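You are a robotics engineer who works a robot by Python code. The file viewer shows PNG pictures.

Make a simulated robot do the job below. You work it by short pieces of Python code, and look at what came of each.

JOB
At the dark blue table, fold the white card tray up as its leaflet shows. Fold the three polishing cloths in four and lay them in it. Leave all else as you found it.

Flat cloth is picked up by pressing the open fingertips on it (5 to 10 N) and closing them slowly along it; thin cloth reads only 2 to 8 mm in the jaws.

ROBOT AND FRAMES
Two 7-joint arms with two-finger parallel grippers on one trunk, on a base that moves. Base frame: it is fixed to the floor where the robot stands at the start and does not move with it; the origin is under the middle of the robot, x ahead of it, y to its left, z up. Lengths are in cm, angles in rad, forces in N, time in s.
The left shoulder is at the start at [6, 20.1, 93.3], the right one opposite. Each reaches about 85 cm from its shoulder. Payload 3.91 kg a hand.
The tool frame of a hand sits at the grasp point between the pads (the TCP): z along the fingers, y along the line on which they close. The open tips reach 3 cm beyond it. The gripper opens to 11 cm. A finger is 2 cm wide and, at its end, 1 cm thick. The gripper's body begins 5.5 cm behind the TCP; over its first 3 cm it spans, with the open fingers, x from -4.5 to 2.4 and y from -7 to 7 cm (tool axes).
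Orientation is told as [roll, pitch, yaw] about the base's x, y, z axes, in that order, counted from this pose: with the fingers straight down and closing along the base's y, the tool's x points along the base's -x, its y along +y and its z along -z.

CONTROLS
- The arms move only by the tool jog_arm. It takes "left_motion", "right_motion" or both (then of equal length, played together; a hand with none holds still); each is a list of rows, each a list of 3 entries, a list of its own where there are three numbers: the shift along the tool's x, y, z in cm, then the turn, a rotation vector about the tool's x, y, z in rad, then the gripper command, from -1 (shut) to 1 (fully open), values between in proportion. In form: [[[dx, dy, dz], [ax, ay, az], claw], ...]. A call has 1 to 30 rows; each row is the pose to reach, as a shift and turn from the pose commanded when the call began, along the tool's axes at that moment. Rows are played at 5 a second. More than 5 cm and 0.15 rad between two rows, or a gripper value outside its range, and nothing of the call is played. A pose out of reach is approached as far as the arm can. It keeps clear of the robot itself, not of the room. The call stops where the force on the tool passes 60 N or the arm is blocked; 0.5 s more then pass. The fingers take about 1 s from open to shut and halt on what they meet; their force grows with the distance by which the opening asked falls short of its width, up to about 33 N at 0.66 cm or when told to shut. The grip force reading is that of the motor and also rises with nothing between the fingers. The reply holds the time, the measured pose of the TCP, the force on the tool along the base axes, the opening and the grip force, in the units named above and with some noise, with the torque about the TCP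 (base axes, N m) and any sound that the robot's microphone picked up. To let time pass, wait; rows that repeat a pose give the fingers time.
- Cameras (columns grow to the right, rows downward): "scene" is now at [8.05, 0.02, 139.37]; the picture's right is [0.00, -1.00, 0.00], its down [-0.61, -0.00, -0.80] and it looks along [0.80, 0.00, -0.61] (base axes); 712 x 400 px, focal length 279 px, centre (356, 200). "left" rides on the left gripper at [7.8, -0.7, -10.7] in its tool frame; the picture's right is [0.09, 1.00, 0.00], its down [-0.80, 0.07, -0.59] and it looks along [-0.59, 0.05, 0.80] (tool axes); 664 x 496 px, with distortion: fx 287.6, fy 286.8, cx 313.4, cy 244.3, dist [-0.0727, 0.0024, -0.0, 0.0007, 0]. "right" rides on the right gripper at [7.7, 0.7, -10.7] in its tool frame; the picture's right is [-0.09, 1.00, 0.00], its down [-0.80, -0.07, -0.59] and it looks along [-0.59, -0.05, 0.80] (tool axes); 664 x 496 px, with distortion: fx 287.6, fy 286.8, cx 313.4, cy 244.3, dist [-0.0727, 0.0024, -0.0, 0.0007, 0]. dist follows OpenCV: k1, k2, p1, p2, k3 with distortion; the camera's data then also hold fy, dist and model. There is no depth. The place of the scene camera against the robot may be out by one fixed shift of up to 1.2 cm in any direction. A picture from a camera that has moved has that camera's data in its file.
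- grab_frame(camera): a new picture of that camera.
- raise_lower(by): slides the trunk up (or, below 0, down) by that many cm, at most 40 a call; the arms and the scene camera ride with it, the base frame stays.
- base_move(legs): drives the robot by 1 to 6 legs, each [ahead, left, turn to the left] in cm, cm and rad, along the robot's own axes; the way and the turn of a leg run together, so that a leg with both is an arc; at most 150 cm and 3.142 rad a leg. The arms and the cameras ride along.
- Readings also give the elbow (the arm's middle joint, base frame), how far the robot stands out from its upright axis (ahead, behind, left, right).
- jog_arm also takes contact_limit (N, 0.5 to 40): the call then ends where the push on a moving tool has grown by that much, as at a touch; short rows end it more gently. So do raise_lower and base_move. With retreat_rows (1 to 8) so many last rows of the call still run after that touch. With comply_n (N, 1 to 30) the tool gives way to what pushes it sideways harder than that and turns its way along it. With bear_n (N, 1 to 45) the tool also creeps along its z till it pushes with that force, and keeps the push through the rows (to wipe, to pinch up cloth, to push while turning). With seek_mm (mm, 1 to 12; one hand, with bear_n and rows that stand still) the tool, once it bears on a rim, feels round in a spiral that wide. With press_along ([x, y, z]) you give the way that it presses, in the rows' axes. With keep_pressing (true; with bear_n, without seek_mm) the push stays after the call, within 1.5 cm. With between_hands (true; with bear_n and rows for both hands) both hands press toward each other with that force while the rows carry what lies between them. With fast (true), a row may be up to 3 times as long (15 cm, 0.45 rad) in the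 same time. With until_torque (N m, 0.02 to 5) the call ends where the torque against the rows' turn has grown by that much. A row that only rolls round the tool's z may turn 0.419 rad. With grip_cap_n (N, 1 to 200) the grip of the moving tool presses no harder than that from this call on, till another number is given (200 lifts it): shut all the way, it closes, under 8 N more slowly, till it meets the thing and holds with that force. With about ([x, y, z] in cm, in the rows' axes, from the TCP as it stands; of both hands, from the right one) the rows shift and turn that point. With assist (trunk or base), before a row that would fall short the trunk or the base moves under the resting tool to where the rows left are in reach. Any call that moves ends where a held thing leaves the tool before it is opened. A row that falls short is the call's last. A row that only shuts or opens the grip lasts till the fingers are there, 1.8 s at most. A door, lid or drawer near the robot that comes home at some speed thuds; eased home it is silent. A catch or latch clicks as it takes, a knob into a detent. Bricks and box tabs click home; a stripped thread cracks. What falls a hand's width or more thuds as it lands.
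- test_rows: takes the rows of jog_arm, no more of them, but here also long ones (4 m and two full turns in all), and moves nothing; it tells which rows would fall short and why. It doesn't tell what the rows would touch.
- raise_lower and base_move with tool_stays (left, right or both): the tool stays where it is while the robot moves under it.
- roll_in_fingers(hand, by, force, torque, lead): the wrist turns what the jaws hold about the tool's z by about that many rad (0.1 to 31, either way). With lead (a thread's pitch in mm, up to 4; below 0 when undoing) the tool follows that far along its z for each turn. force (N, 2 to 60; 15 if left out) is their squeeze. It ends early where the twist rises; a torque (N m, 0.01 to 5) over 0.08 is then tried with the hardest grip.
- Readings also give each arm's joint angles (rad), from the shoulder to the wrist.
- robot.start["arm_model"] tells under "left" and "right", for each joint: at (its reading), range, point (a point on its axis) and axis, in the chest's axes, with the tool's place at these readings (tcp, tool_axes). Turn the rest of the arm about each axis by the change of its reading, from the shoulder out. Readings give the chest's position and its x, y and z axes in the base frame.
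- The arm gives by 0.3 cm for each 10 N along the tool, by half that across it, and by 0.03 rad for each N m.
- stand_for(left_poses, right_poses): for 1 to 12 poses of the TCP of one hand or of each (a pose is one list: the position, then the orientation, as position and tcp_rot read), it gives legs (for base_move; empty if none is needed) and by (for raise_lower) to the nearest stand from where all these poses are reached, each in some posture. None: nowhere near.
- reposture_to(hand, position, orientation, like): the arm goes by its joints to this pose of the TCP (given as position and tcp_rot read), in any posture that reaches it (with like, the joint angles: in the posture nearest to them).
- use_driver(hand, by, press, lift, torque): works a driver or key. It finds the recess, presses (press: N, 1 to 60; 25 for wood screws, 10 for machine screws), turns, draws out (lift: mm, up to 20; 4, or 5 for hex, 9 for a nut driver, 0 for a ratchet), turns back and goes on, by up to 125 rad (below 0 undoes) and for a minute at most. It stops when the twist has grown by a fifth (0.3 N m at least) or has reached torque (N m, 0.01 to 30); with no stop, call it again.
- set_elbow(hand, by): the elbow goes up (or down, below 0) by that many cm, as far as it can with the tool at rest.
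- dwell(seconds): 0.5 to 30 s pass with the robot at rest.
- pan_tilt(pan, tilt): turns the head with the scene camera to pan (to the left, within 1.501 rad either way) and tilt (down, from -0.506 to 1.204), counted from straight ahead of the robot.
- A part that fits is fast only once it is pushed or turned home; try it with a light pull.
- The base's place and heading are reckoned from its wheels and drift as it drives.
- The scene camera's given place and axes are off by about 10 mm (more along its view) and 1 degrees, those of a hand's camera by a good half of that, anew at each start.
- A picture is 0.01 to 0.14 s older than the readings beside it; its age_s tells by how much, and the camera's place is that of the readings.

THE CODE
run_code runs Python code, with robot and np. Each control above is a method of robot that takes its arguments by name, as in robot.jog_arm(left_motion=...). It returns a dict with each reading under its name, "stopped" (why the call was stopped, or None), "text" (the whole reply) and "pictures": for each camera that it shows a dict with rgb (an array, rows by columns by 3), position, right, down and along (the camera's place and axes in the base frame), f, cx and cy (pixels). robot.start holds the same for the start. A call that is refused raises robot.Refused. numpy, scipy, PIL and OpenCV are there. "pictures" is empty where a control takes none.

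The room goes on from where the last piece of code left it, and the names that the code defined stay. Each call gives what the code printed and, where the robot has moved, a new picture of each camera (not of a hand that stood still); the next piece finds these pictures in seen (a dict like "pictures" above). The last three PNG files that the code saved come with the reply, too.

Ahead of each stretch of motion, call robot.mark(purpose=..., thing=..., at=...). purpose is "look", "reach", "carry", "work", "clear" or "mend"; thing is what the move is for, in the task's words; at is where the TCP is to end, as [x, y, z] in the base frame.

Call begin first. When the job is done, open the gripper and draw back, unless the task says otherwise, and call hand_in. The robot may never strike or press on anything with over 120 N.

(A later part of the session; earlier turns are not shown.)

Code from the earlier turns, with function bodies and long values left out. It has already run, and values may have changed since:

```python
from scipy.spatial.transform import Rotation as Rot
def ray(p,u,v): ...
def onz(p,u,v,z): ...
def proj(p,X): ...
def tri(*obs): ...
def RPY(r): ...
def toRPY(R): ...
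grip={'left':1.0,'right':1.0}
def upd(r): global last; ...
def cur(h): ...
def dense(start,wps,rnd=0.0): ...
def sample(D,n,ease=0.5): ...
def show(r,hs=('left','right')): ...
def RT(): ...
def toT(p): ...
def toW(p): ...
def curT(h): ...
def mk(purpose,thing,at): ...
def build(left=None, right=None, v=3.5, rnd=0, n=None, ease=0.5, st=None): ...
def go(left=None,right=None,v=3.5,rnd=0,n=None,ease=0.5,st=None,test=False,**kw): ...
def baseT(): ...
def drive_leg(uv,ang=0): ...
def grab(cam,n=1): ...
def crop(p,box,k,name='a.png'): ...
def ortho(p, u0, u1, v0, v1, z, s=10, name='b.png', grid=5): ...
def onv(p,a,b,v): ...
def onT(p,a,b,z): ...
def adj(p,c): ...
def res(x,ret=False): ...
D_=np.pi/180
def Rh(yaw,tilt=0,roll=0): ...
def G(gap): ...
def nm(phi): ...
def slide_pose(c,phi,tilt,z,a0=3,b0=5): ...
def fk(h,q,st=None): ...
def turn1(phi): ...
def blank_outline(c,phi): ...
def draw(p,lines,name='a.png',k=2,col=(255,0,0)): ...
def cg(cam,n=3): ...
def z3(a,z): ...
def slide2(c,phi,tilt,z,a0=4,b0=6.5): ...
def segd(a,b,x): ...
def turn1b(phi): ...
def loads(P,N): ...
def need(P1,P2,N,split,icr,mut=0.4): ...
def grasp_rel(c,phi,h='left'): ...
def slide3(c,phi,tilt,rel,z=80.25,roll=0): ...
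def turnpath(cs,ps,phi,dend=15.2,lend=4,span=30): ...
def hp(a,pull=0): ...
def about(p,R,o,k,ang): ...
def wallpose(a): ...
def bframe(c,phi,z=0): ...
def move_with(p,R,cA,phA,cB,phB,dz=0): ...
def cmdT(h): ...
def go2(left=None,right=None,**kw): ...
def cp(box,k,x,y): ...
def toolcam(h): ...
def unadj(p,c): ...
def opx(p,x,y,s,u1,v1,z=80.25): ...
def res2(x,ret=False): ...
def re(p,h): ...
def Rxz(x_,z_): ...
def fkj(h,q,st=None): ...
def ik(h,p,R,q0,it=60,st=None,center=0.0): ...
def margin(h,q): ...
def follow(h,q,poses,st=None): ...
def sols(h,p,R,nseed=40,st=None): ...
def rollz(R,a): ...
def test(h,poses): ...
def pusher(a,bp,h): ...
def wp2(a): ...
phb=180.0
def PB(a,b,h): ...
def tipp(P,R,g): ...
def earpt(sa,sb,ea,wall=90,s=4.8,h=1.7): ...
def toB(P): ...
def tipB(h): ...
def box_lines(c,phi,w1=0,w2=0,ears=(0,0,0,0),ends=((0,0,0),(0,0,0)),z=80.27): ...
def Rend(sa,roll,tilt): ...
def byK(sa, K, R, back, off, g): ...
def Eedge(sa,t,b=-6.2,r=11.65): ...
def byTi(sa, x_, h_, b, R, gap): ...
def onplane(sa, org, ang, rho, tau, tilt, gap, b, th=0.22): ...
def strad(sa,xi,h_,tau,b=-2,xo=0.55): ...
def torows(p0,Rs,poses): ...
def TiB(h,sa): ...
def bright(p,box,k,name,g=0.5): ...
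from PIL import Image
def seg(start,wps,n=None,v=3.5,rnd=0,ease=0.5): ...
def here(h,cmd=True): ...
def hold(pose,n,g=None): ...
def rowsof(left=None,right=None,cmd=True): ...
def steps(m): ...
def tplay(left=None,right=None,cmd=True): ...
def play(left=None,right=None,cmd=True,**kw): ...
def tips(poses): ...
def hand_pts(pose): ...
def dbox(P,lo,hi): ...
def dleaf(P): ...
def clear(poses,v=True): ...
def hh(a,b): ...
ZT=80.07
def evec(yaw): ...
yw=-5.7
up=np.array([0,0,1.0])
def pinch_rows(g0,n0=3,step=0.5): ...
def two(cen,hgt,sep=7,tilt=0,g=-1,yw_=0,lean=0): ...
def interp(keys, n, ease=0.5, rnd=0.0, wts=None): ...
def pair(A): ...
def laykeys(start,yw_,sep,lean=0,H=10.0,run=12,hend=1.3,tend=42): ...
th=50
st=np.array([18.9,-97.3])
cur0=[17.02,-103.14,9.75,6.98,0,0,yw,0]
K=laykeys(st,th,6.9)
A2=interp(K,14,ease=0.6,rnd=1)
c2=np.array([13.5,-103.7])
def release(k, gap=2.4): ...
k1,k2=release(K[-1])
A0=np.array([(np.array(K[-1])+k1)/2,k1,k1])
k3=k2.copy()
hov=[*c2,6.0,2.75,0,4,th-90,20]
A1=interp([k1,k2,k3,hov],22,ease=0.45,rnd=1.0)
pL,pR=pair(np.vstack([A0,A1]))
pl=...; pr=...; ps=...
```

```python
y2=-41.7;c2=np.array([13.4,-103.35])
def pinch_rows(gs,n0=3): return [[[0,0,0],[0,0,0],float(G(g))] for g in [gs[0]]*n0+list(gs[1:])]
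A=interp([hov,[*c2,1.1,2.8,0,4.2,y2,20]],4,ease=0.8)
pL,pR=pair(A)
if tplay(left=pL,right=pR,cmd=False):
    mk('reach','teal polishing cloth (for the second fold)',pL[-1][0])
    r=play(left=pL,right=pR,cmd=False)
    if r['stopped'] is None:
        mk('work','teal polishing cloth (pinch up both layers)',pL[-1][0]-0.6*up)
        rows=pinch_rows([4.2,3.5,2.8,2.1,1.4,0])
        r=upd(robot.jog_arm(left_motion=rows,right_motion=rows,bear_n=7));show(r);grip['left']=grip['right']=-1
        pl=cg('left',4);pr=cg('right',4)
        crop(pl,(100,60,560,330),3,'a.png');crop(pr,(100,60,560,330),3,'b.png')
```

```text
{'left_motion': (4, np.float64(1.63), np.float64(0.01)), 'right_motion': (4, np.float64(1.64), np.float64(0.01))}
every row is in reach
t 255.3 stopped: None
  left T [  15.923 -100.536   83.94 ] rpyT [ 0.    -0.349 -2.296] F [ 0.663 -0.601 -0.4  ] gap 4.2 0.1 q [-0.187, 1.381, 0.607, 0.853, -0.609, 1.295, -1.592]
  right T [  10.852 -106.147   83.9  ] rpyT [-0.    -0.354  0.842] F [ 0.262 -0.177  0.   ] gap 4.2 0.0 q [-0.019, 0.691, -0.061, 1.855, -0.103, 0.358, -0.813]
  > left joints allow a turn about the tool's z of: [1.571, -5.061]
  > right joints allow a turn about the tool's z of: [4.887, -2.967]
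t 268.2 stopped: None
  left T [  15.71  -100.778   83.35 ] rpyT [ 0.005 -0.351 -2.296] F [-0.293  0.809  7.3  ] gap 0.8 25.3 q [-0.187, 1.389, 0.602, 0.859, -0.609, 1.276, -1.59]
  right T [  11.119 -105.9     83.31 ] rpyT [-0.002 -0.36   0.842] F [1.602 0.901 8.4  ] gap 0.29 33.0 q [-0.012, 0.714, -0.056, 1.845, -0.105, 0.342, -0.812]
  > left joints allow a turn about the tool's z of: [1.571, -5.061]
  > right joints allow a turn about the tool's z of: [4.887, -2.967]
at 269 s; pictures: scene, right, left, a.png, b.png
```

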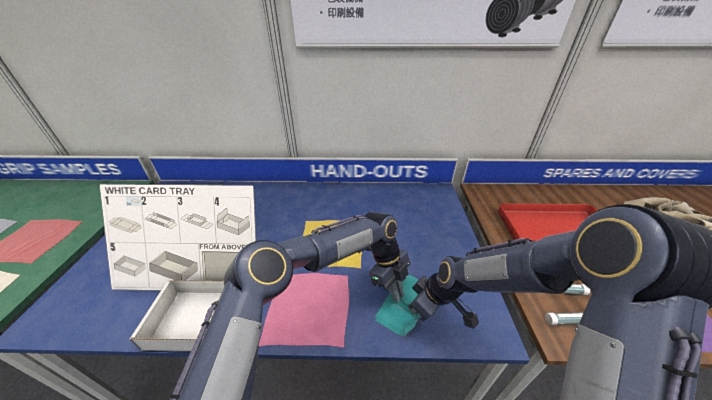

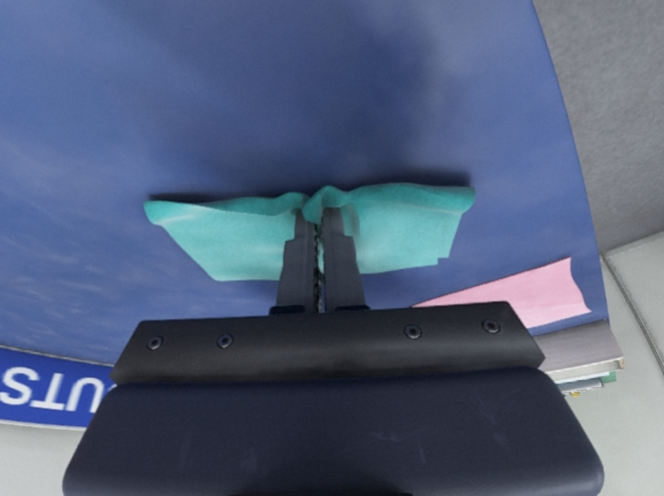

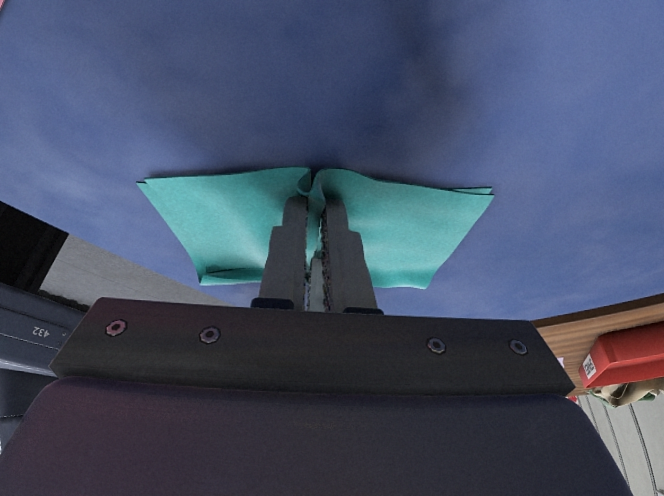

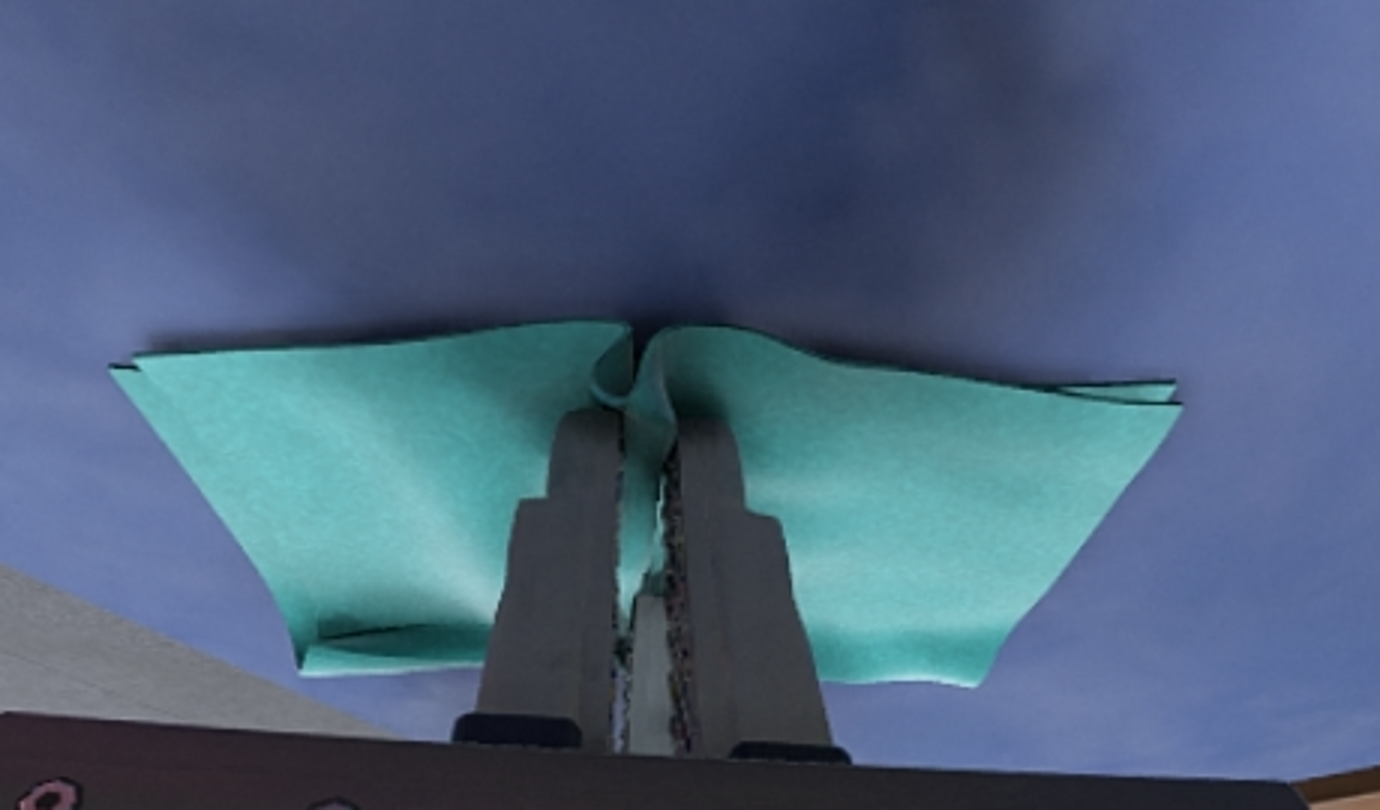

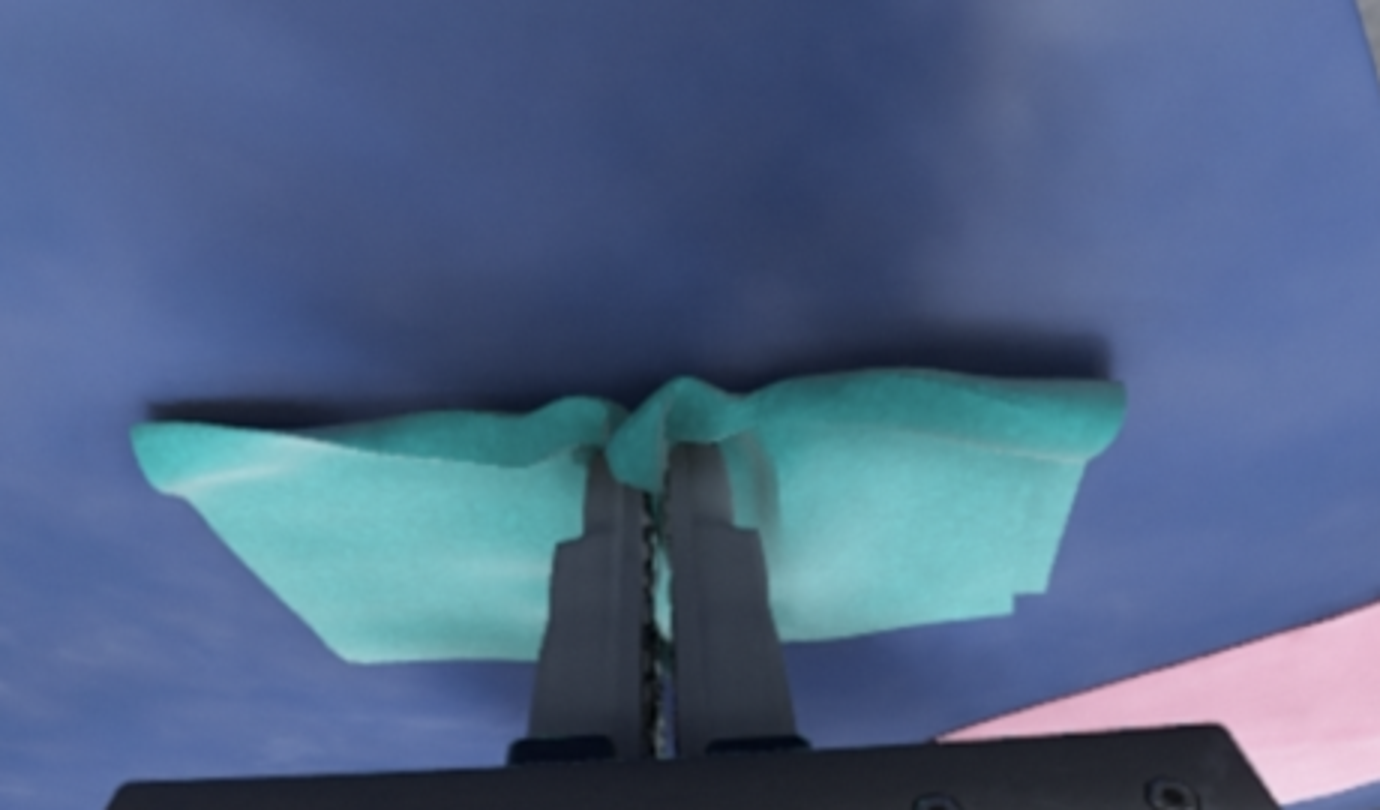

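```python
def keynow(yw_,lean):
    (pl_,Rl_),(pr_,Rr_)=curT('left'),curT('right');a=pl_+3*Rl_[:,2];b=pr_+3*Rr_[:,2];c=(a+b)/2
    return [c[0],c[1],c[2]-ZT,np.linalg.norm((a-b)[:2])/2,0,0,yw_,lean]
k0=keynow(y2,20);print(k0)
ka=list(k0);ka[2]+=0.1;kb=list(k0);kb[2]=4.0
A=np.vstack([[ka,ka],interp([ka,kb],5,ease=0.6)])
pL,pR=pair(A)
mk('work','teal polishing cloth (second fold)',pL[-1][0])
r=play(left=pL,right=pR)
pl=cg('left',4);pr=cg('right',4)
crop(pl,(100,60,560,330),3,'a.png');crop(pr,(100,60,560,330),3,'b.png')
ps=cg('scene',5);crop(ps,(330,220,500,360),8,'c.png')
```

```text
[np.float64(13.43207748562704), np.float64(-103.33758536480858), np.float64(0.44763116082005183), np.float64(2.3950320091045625), 0, 0, -41.7, 20]
t 271.1 stopped: None
  left T [  15.686 -100.751   86.83 ] rpyT [-0.002 -0.344 -2.303] F [-0.327 -0.428 -0.1  ] gap 0.78 24.7 q [-0.208, 1.337, 0.611, 0.853, -0.592, 1.339, -1.581]
  right T [  11.146 -105.876   86.79 ] rpyT [-0.002 -0.342  0.841] F [ 0.89   0.582 -0.2  ] gap 0.29 33.1 q [-0.068, 0.634, -0.077, 1.836, -0.11, 0.447, -0.773]
  > left joints allow a turn about the tool's z of: [1.571, -5.061]
  > right joints allow a turn about the tool's z of: [4.712, -2.967]
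at 271 s; pictures: scene, right, left, a.png, b.png, c.png
```

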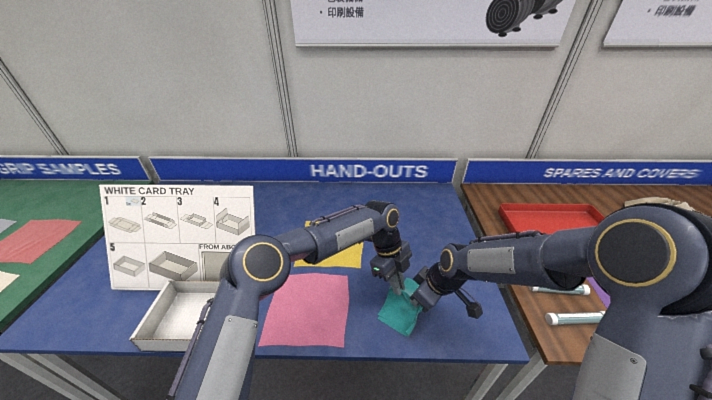

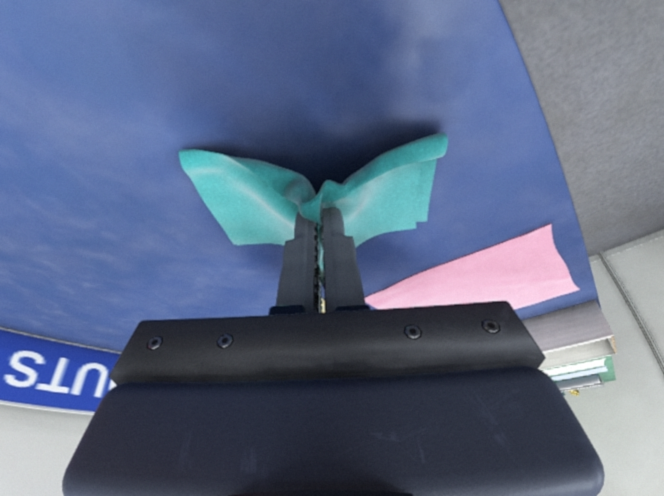

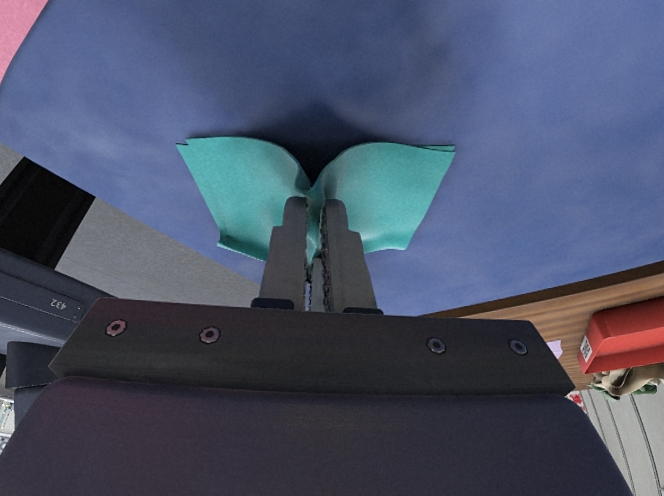

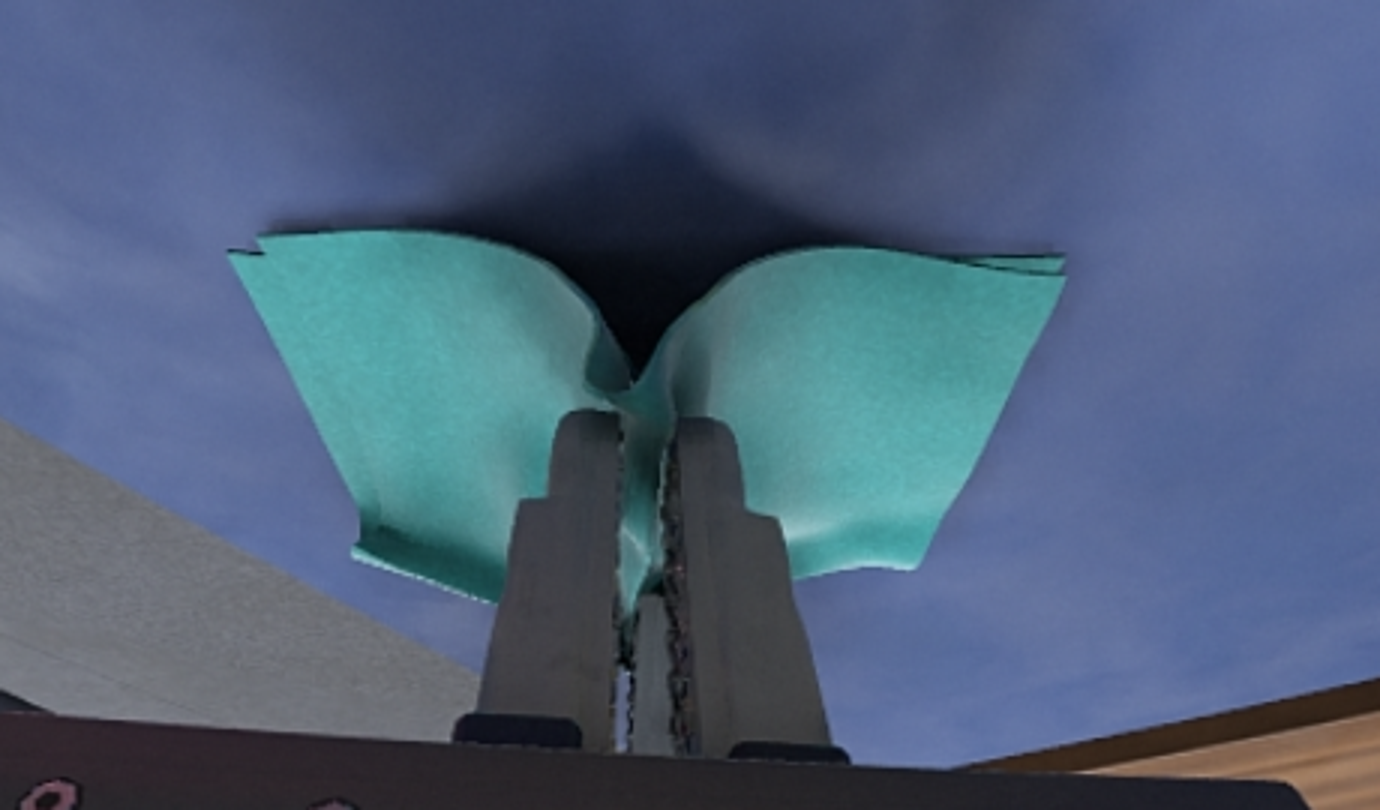

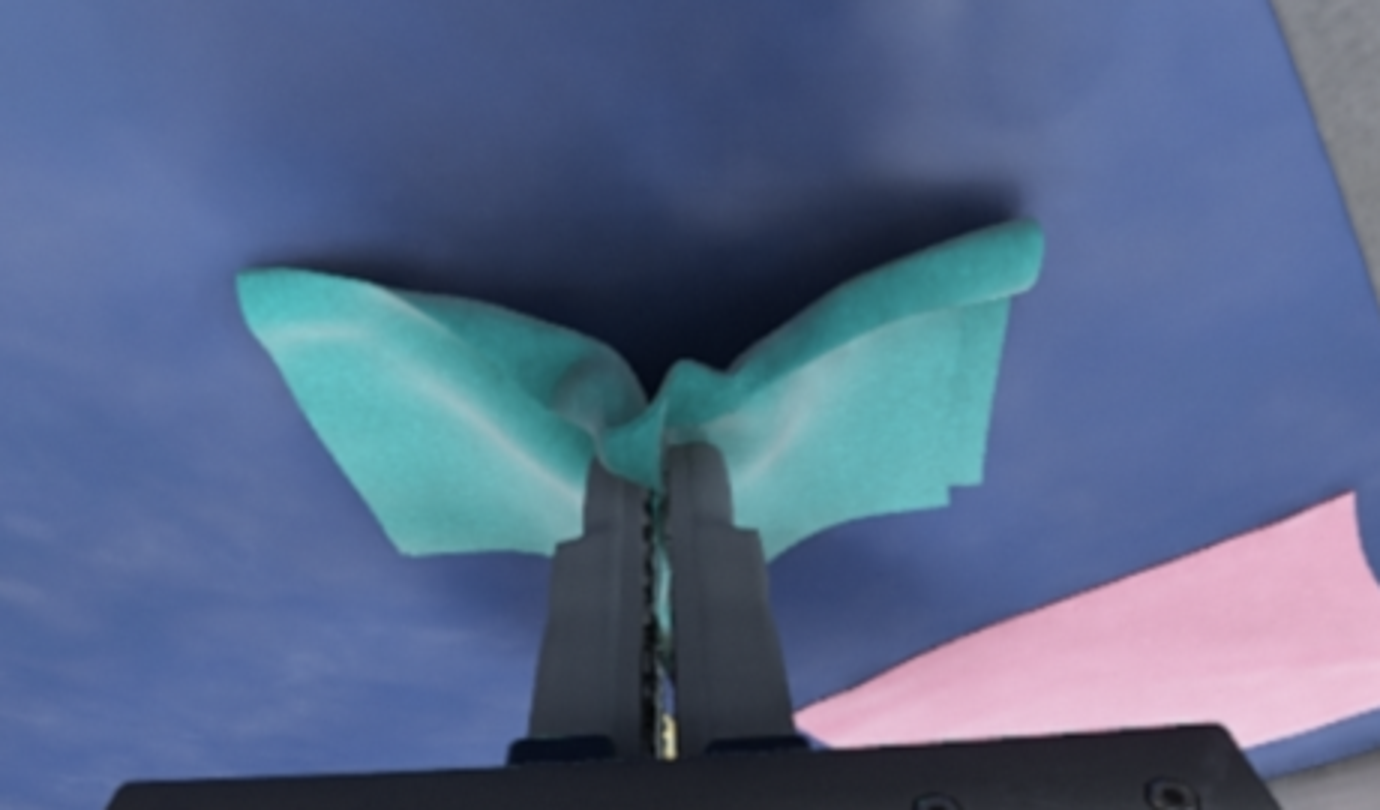

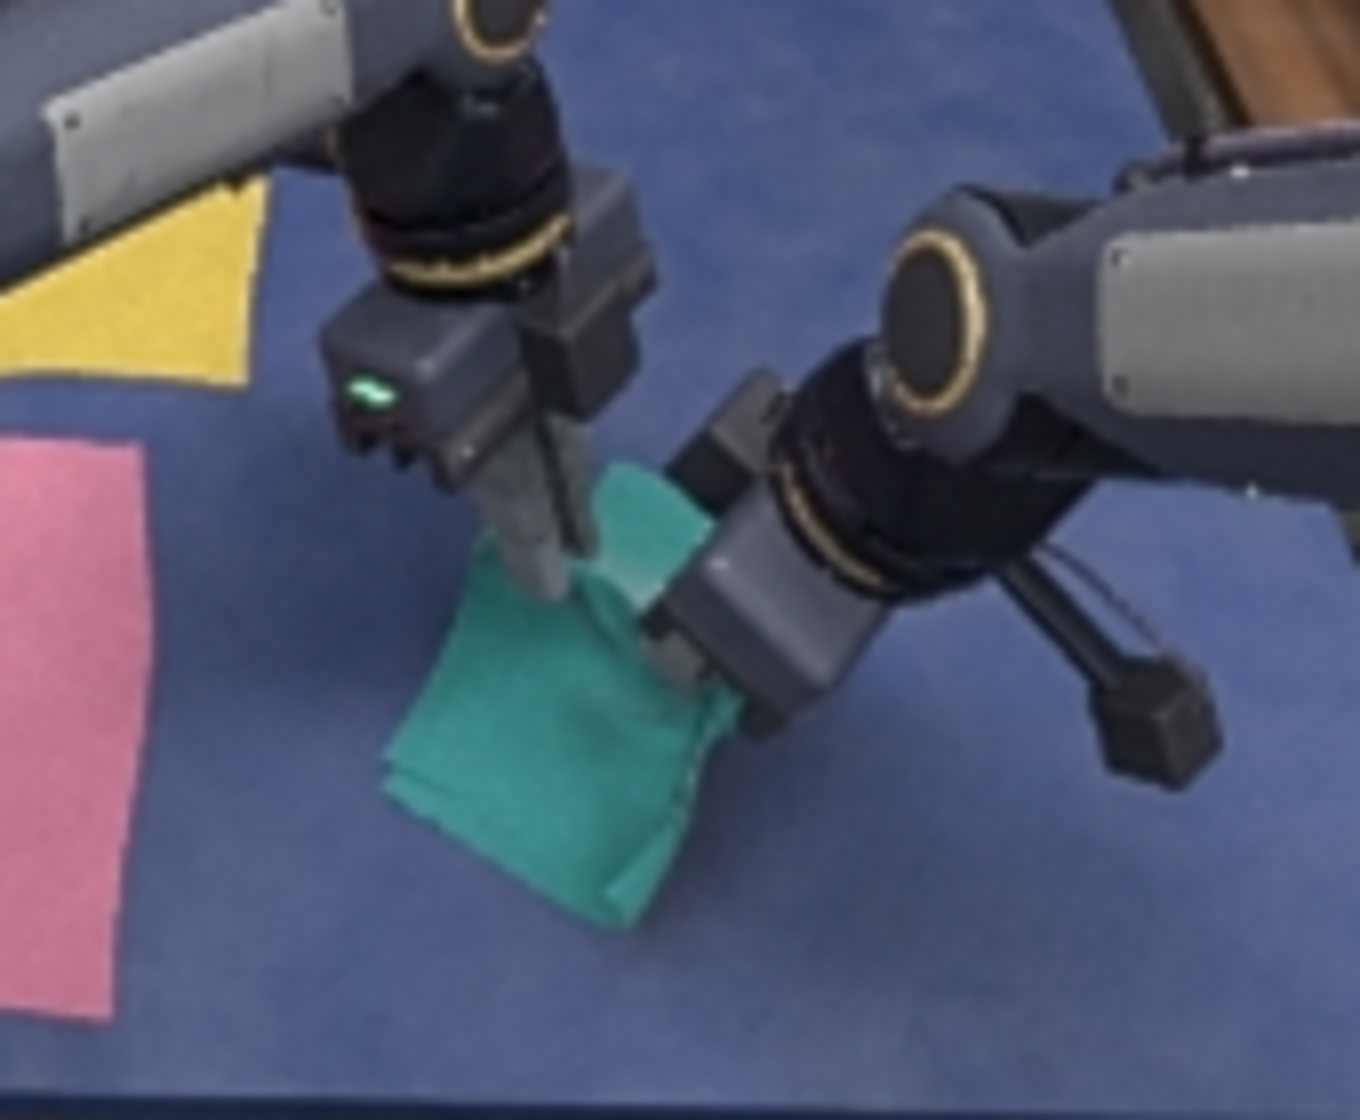

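```python
k0=keynow(y2,20);sp=k0[3]
A=interp([k0,[k0[0],k0[1]+1,12,sp,0,0,y2+3,20],[13.5,-92,16,sp,4,0,-24,20],[13.0,-72.1,16,sp,10,0,0,20]],22,ease=0.7,rnd=3)
pL,pR=pair(A)
clear(pL);clear(pR);print('hand-hand',min(hh(a,b) for a,b in zip(pL,pR)))
if tplay(left=pL,right=pR):
    mk('carry','teal polishing cloth (to the tray)',pL[-1][0]+[0,26.3,0])
    r=play(left=pL,right=pR)
    pl=cg('left',4);pr=cg('right',4)
    crop(pl,(100,20,560,330),3,'a.png');crop(pr,(100,20,560,330),3,'b.png')
```

```text
body-table 11.8  fingers-table 4.3  leaflet 11.2 [ 0  0 21]
body-table 11.8  fingers-table 4.3  leaflet 16.8 [ 0  0 21]
hand-hand 2.186717890645857
{'left_motion': (22, np.float64(2.52), np.float64(0.058)), 'right_motion': (22, np.float64(2.37), np.float64(0.058))}
every row is in reach
t 276.2 stopped: None
  left T [ 12.499 -68.445  98.66 ] rpyT [ 0.183 -0.349 -1.634] F [ 0.285 -1.949  0.   ] gap 0.29 32.6 q [0.531, 0.517, 0.642, 1.595, -0.358, 0.981, -1.431]
  right T [ 12.467 -75.383  98.9  ] rpyT [-0.181 -0.342  1.635] F [0.416 1.857 0.   ] gap 0.27 33.1 q [-0.546, 0.897, 0.157, 1.258, -0.283, 0.878, -0.826]
  > left joints allow a turn about the tool's z of: [2.094, -5.411]
  > right joints allow a turn about the tool's z of: [4.538, -2.443]
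at 277 s; pictures: scene, right, left, a.png, b.png
```

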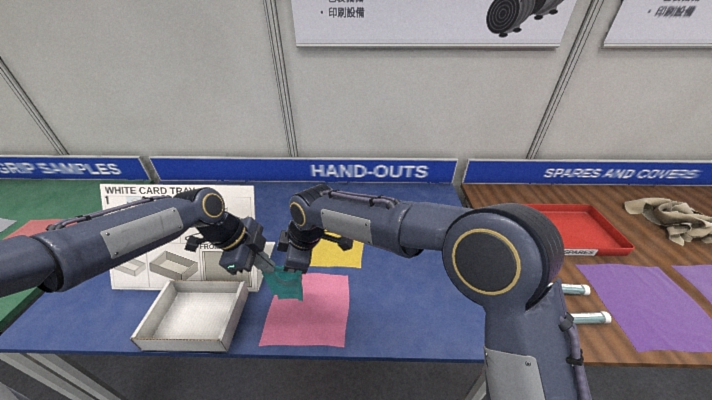

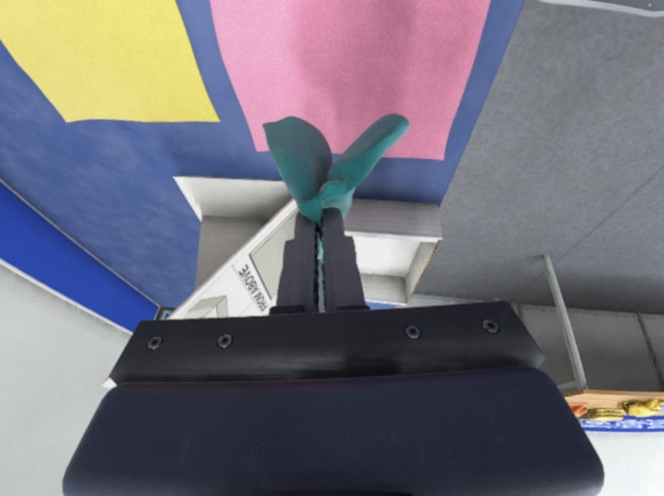

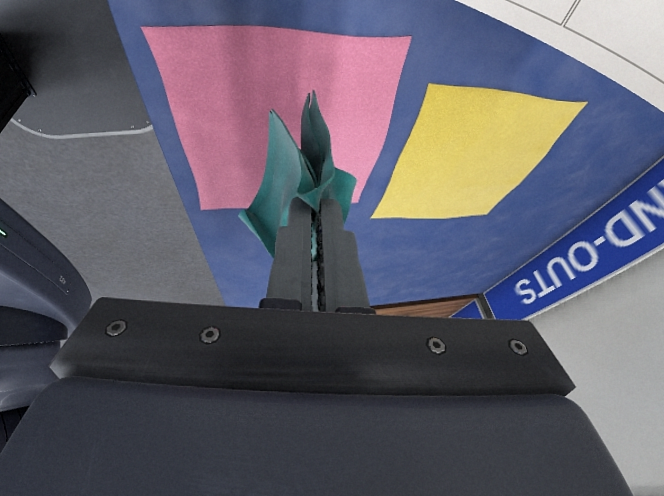

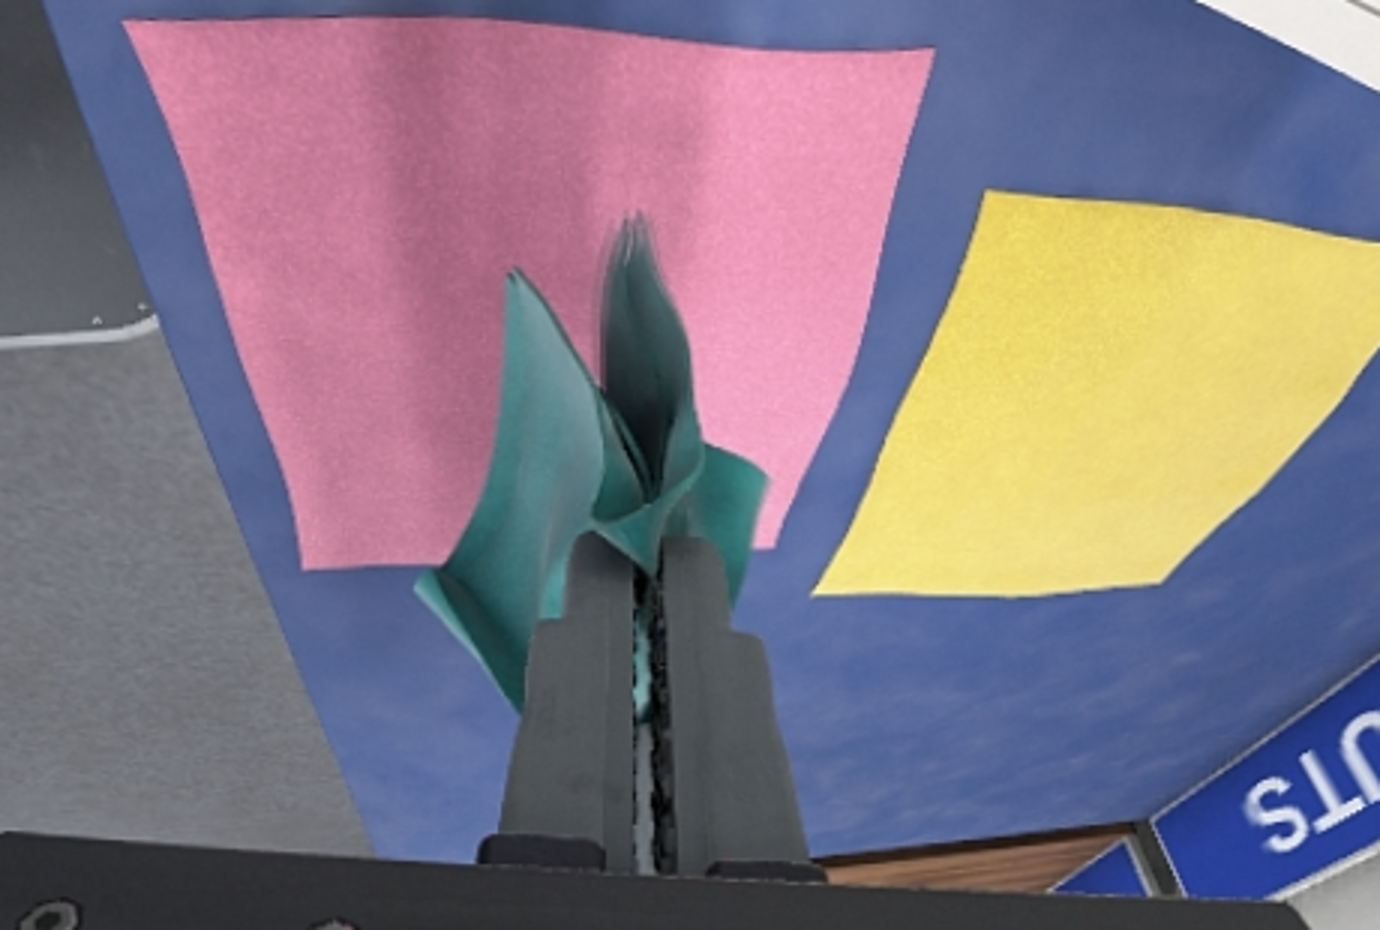

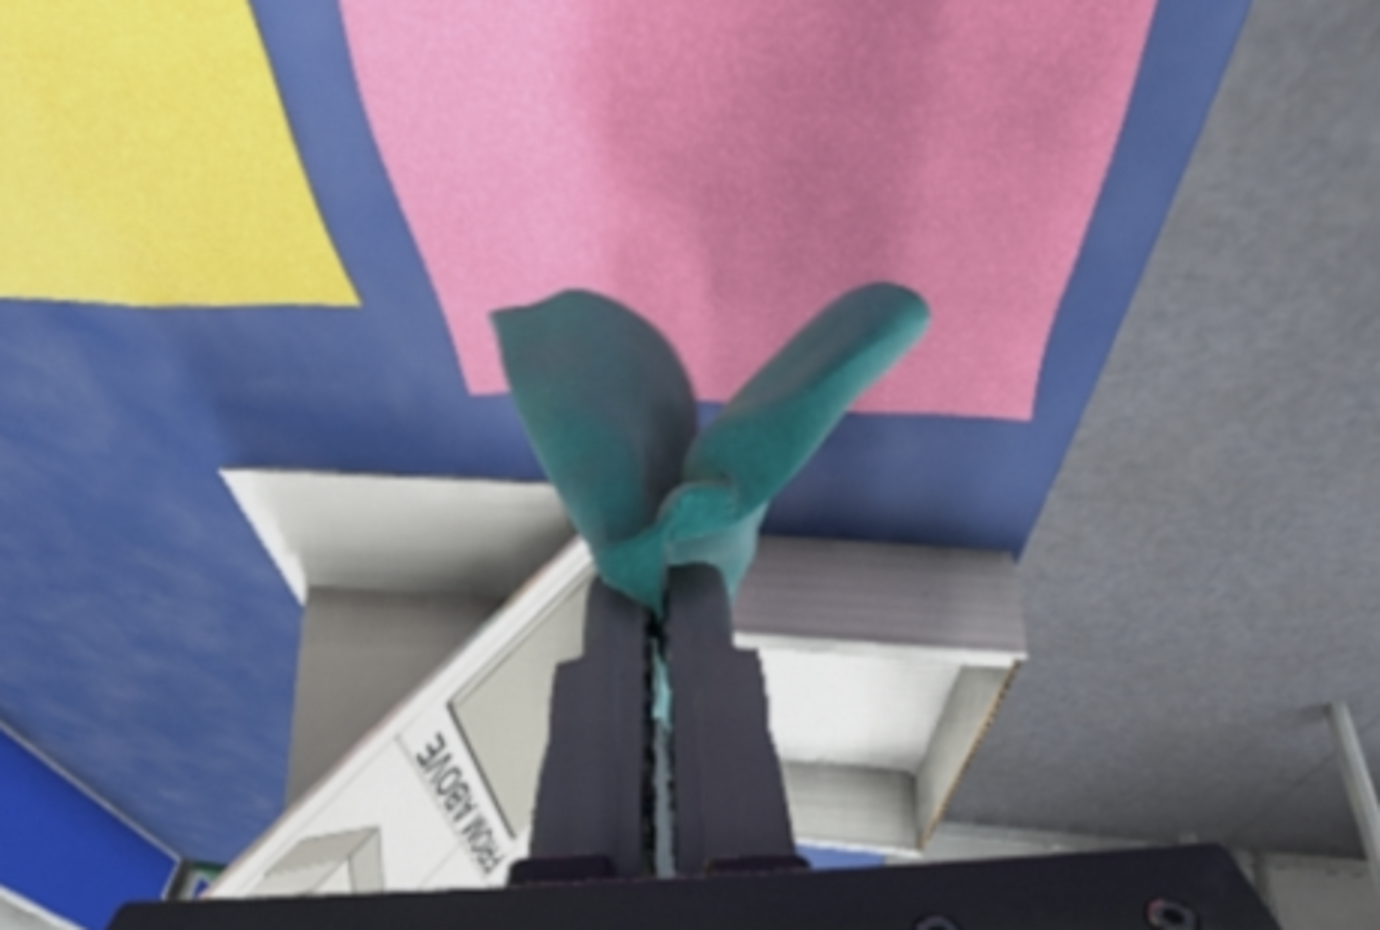

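```python
mk('carry','teal polishing cloth (to the tray)',curT('left')[0]+[0,26.3,0])
r=upd(robot.base_move(legs=[drive_leg([-39.3,-64],0)]));show(r);print(baseT())
pl=cg('left',4);pr=cg('right',4);ps=cg('scene',5)
cb=np.array([8.4,-48.9])
L=box_lines(cb,phb,90,90,(90,90,90,90),((90,90,90),(90,90,90)))+[[(0.3,0.2,80.07),(0.3,-90,80.07)],[(17,-18.7,80.1),(17,-60.7,80.1),(31.9,-60.7,106.5)]]
draw(pl,L,'a.png',2);draw(pr,L,'b.png',2)
```

```text
t 278.9 stopped: None
  left T [ 12.604 -42.7    98.72 ] rpyT [ 0.183 -0.347 -1.641] F [ 0.331 -2.897 -0.2  ] gap 0.29 32.8 q [0.525, 0.517, 0.642, 1.597, -0.36, 0.979, -1.428]
  right T [ 12.608 -49.658  98.9  ] rpyT [-0.181 -0.351  1.626] F [0.855 1.941 0.   ] gap 0.27 33.2 q [-0.538, 0.892, 0.161, 1.265, -0.279, 0.871, -0.829]
(array([-38.998, -63.621]), -0.0040000000000000036)
at 280 s; pictures: scene, right, left, a.png, b.png
```

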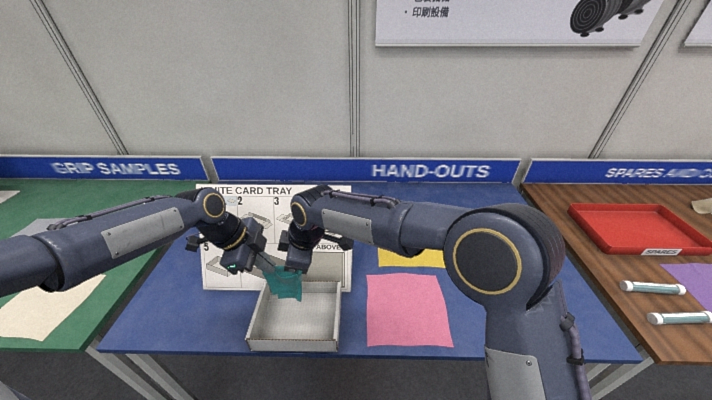

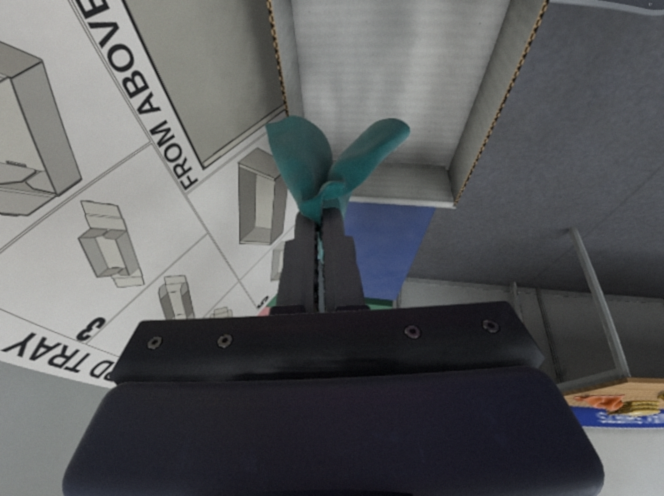

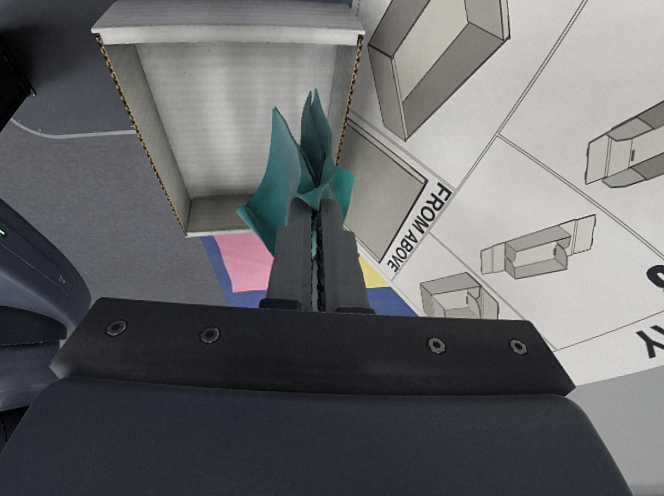

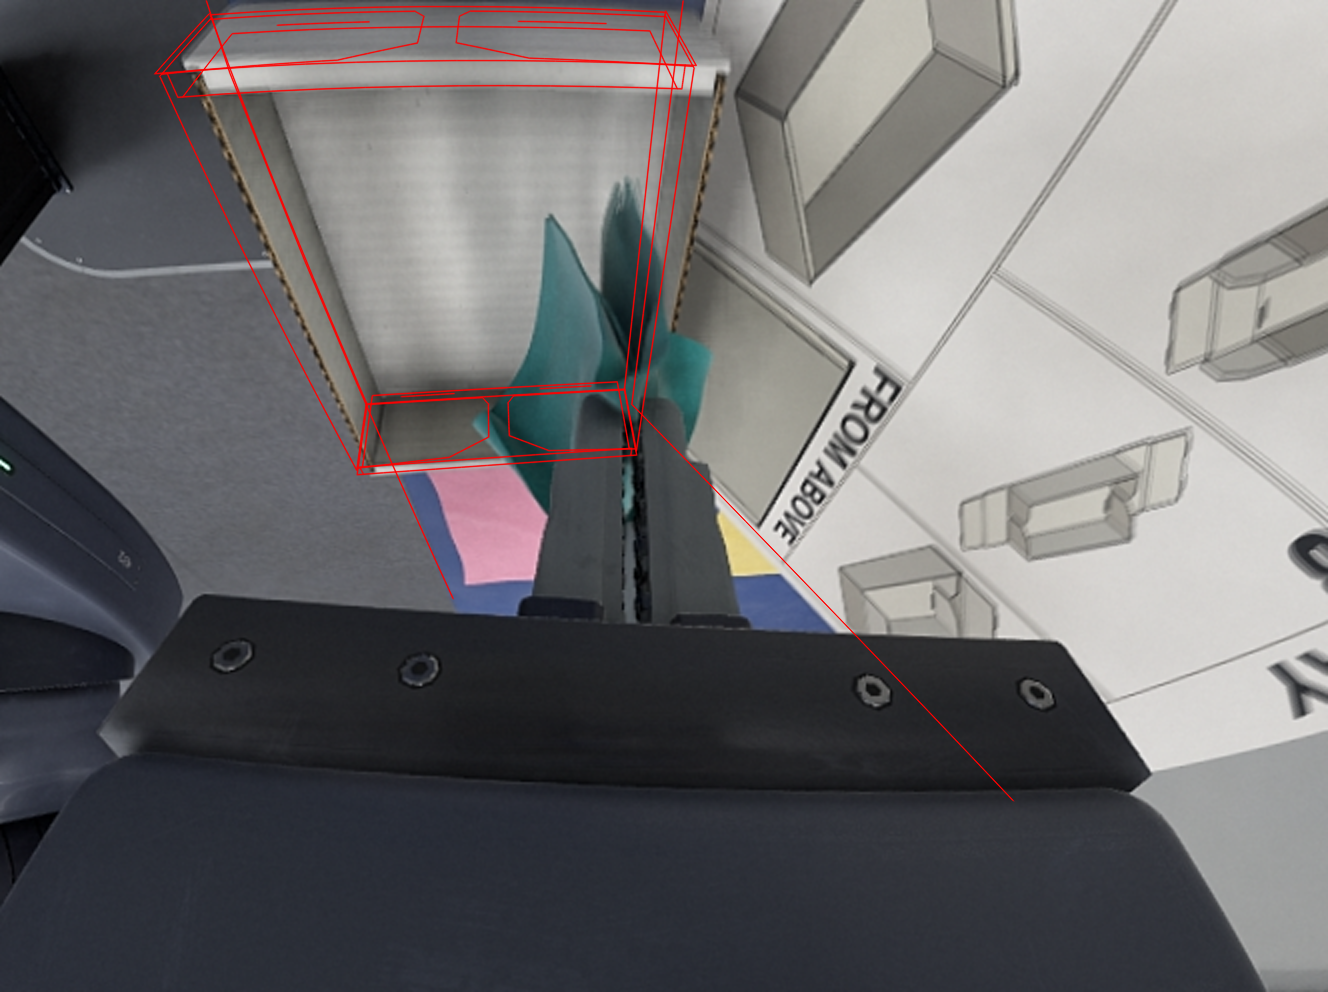

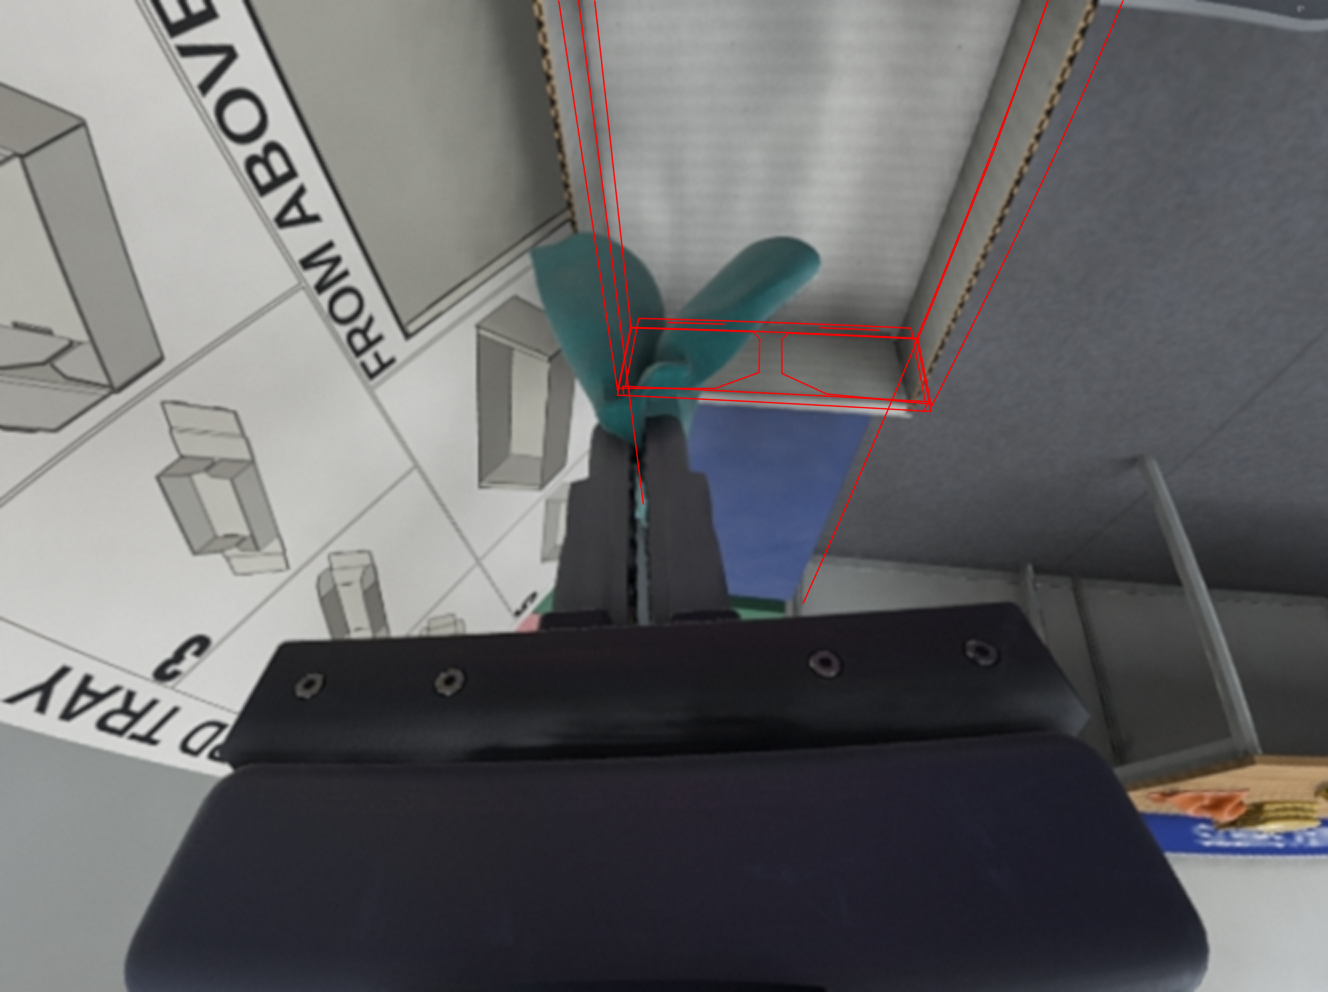

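```python
f=lambda x:(x-0.5)/2
for nm_,p,x,y in(('FL',pl,183,58),('BL',pl,728,66),('FR',pl,372,474),('FL r',pr,910,415),('front rim',pl,270,255),('back rim',pl,700,215),('front rim r',pr,1030,165),('back rim r',pr,555,110)):
    print(nm_,onT(p,f(x),f(y),85.5 if 'rim' not in nm_ else 85.32))
for a,b in(((475,422),(819,262)),((712,350),(532,252))):
    X,e=tri((pl,f(a[0]),f(a[1])),(pr,f(b[0]),f(b[1])));print(toT(X),e)
print(keynow(0,20))
crop(ps,(230,230,360,360),9,'c.png')
```

```text
FL [  1.43  -38.417  85.5  ]
BL [ 17.398 -38.743  85.5  ]
FR [  1.262 -59.16   85.5  ]
FL r [  1.322 -38.336  85.5  ]
front rim [  1.348 -45.16   85.32 ]
back rim [ 17.479 -43.996  85.32 ]
front rim r [  1.083 -51.118  85.32 ]
back rim r [ 17.043 -52.898  85.32 ]
[  8.198 -50.161  89.833] [0.07, 0.07]
[ 18.299 -48.847  87.638] [0.1, 0.1]
[np.float64(13.08471533779192), np.float64(-46.177078134928934), np.float64(15.967423826931537), np.float64(2.4384226287856987), 0, 0, 0, 20]
at 280 s; pictures: c.png
```

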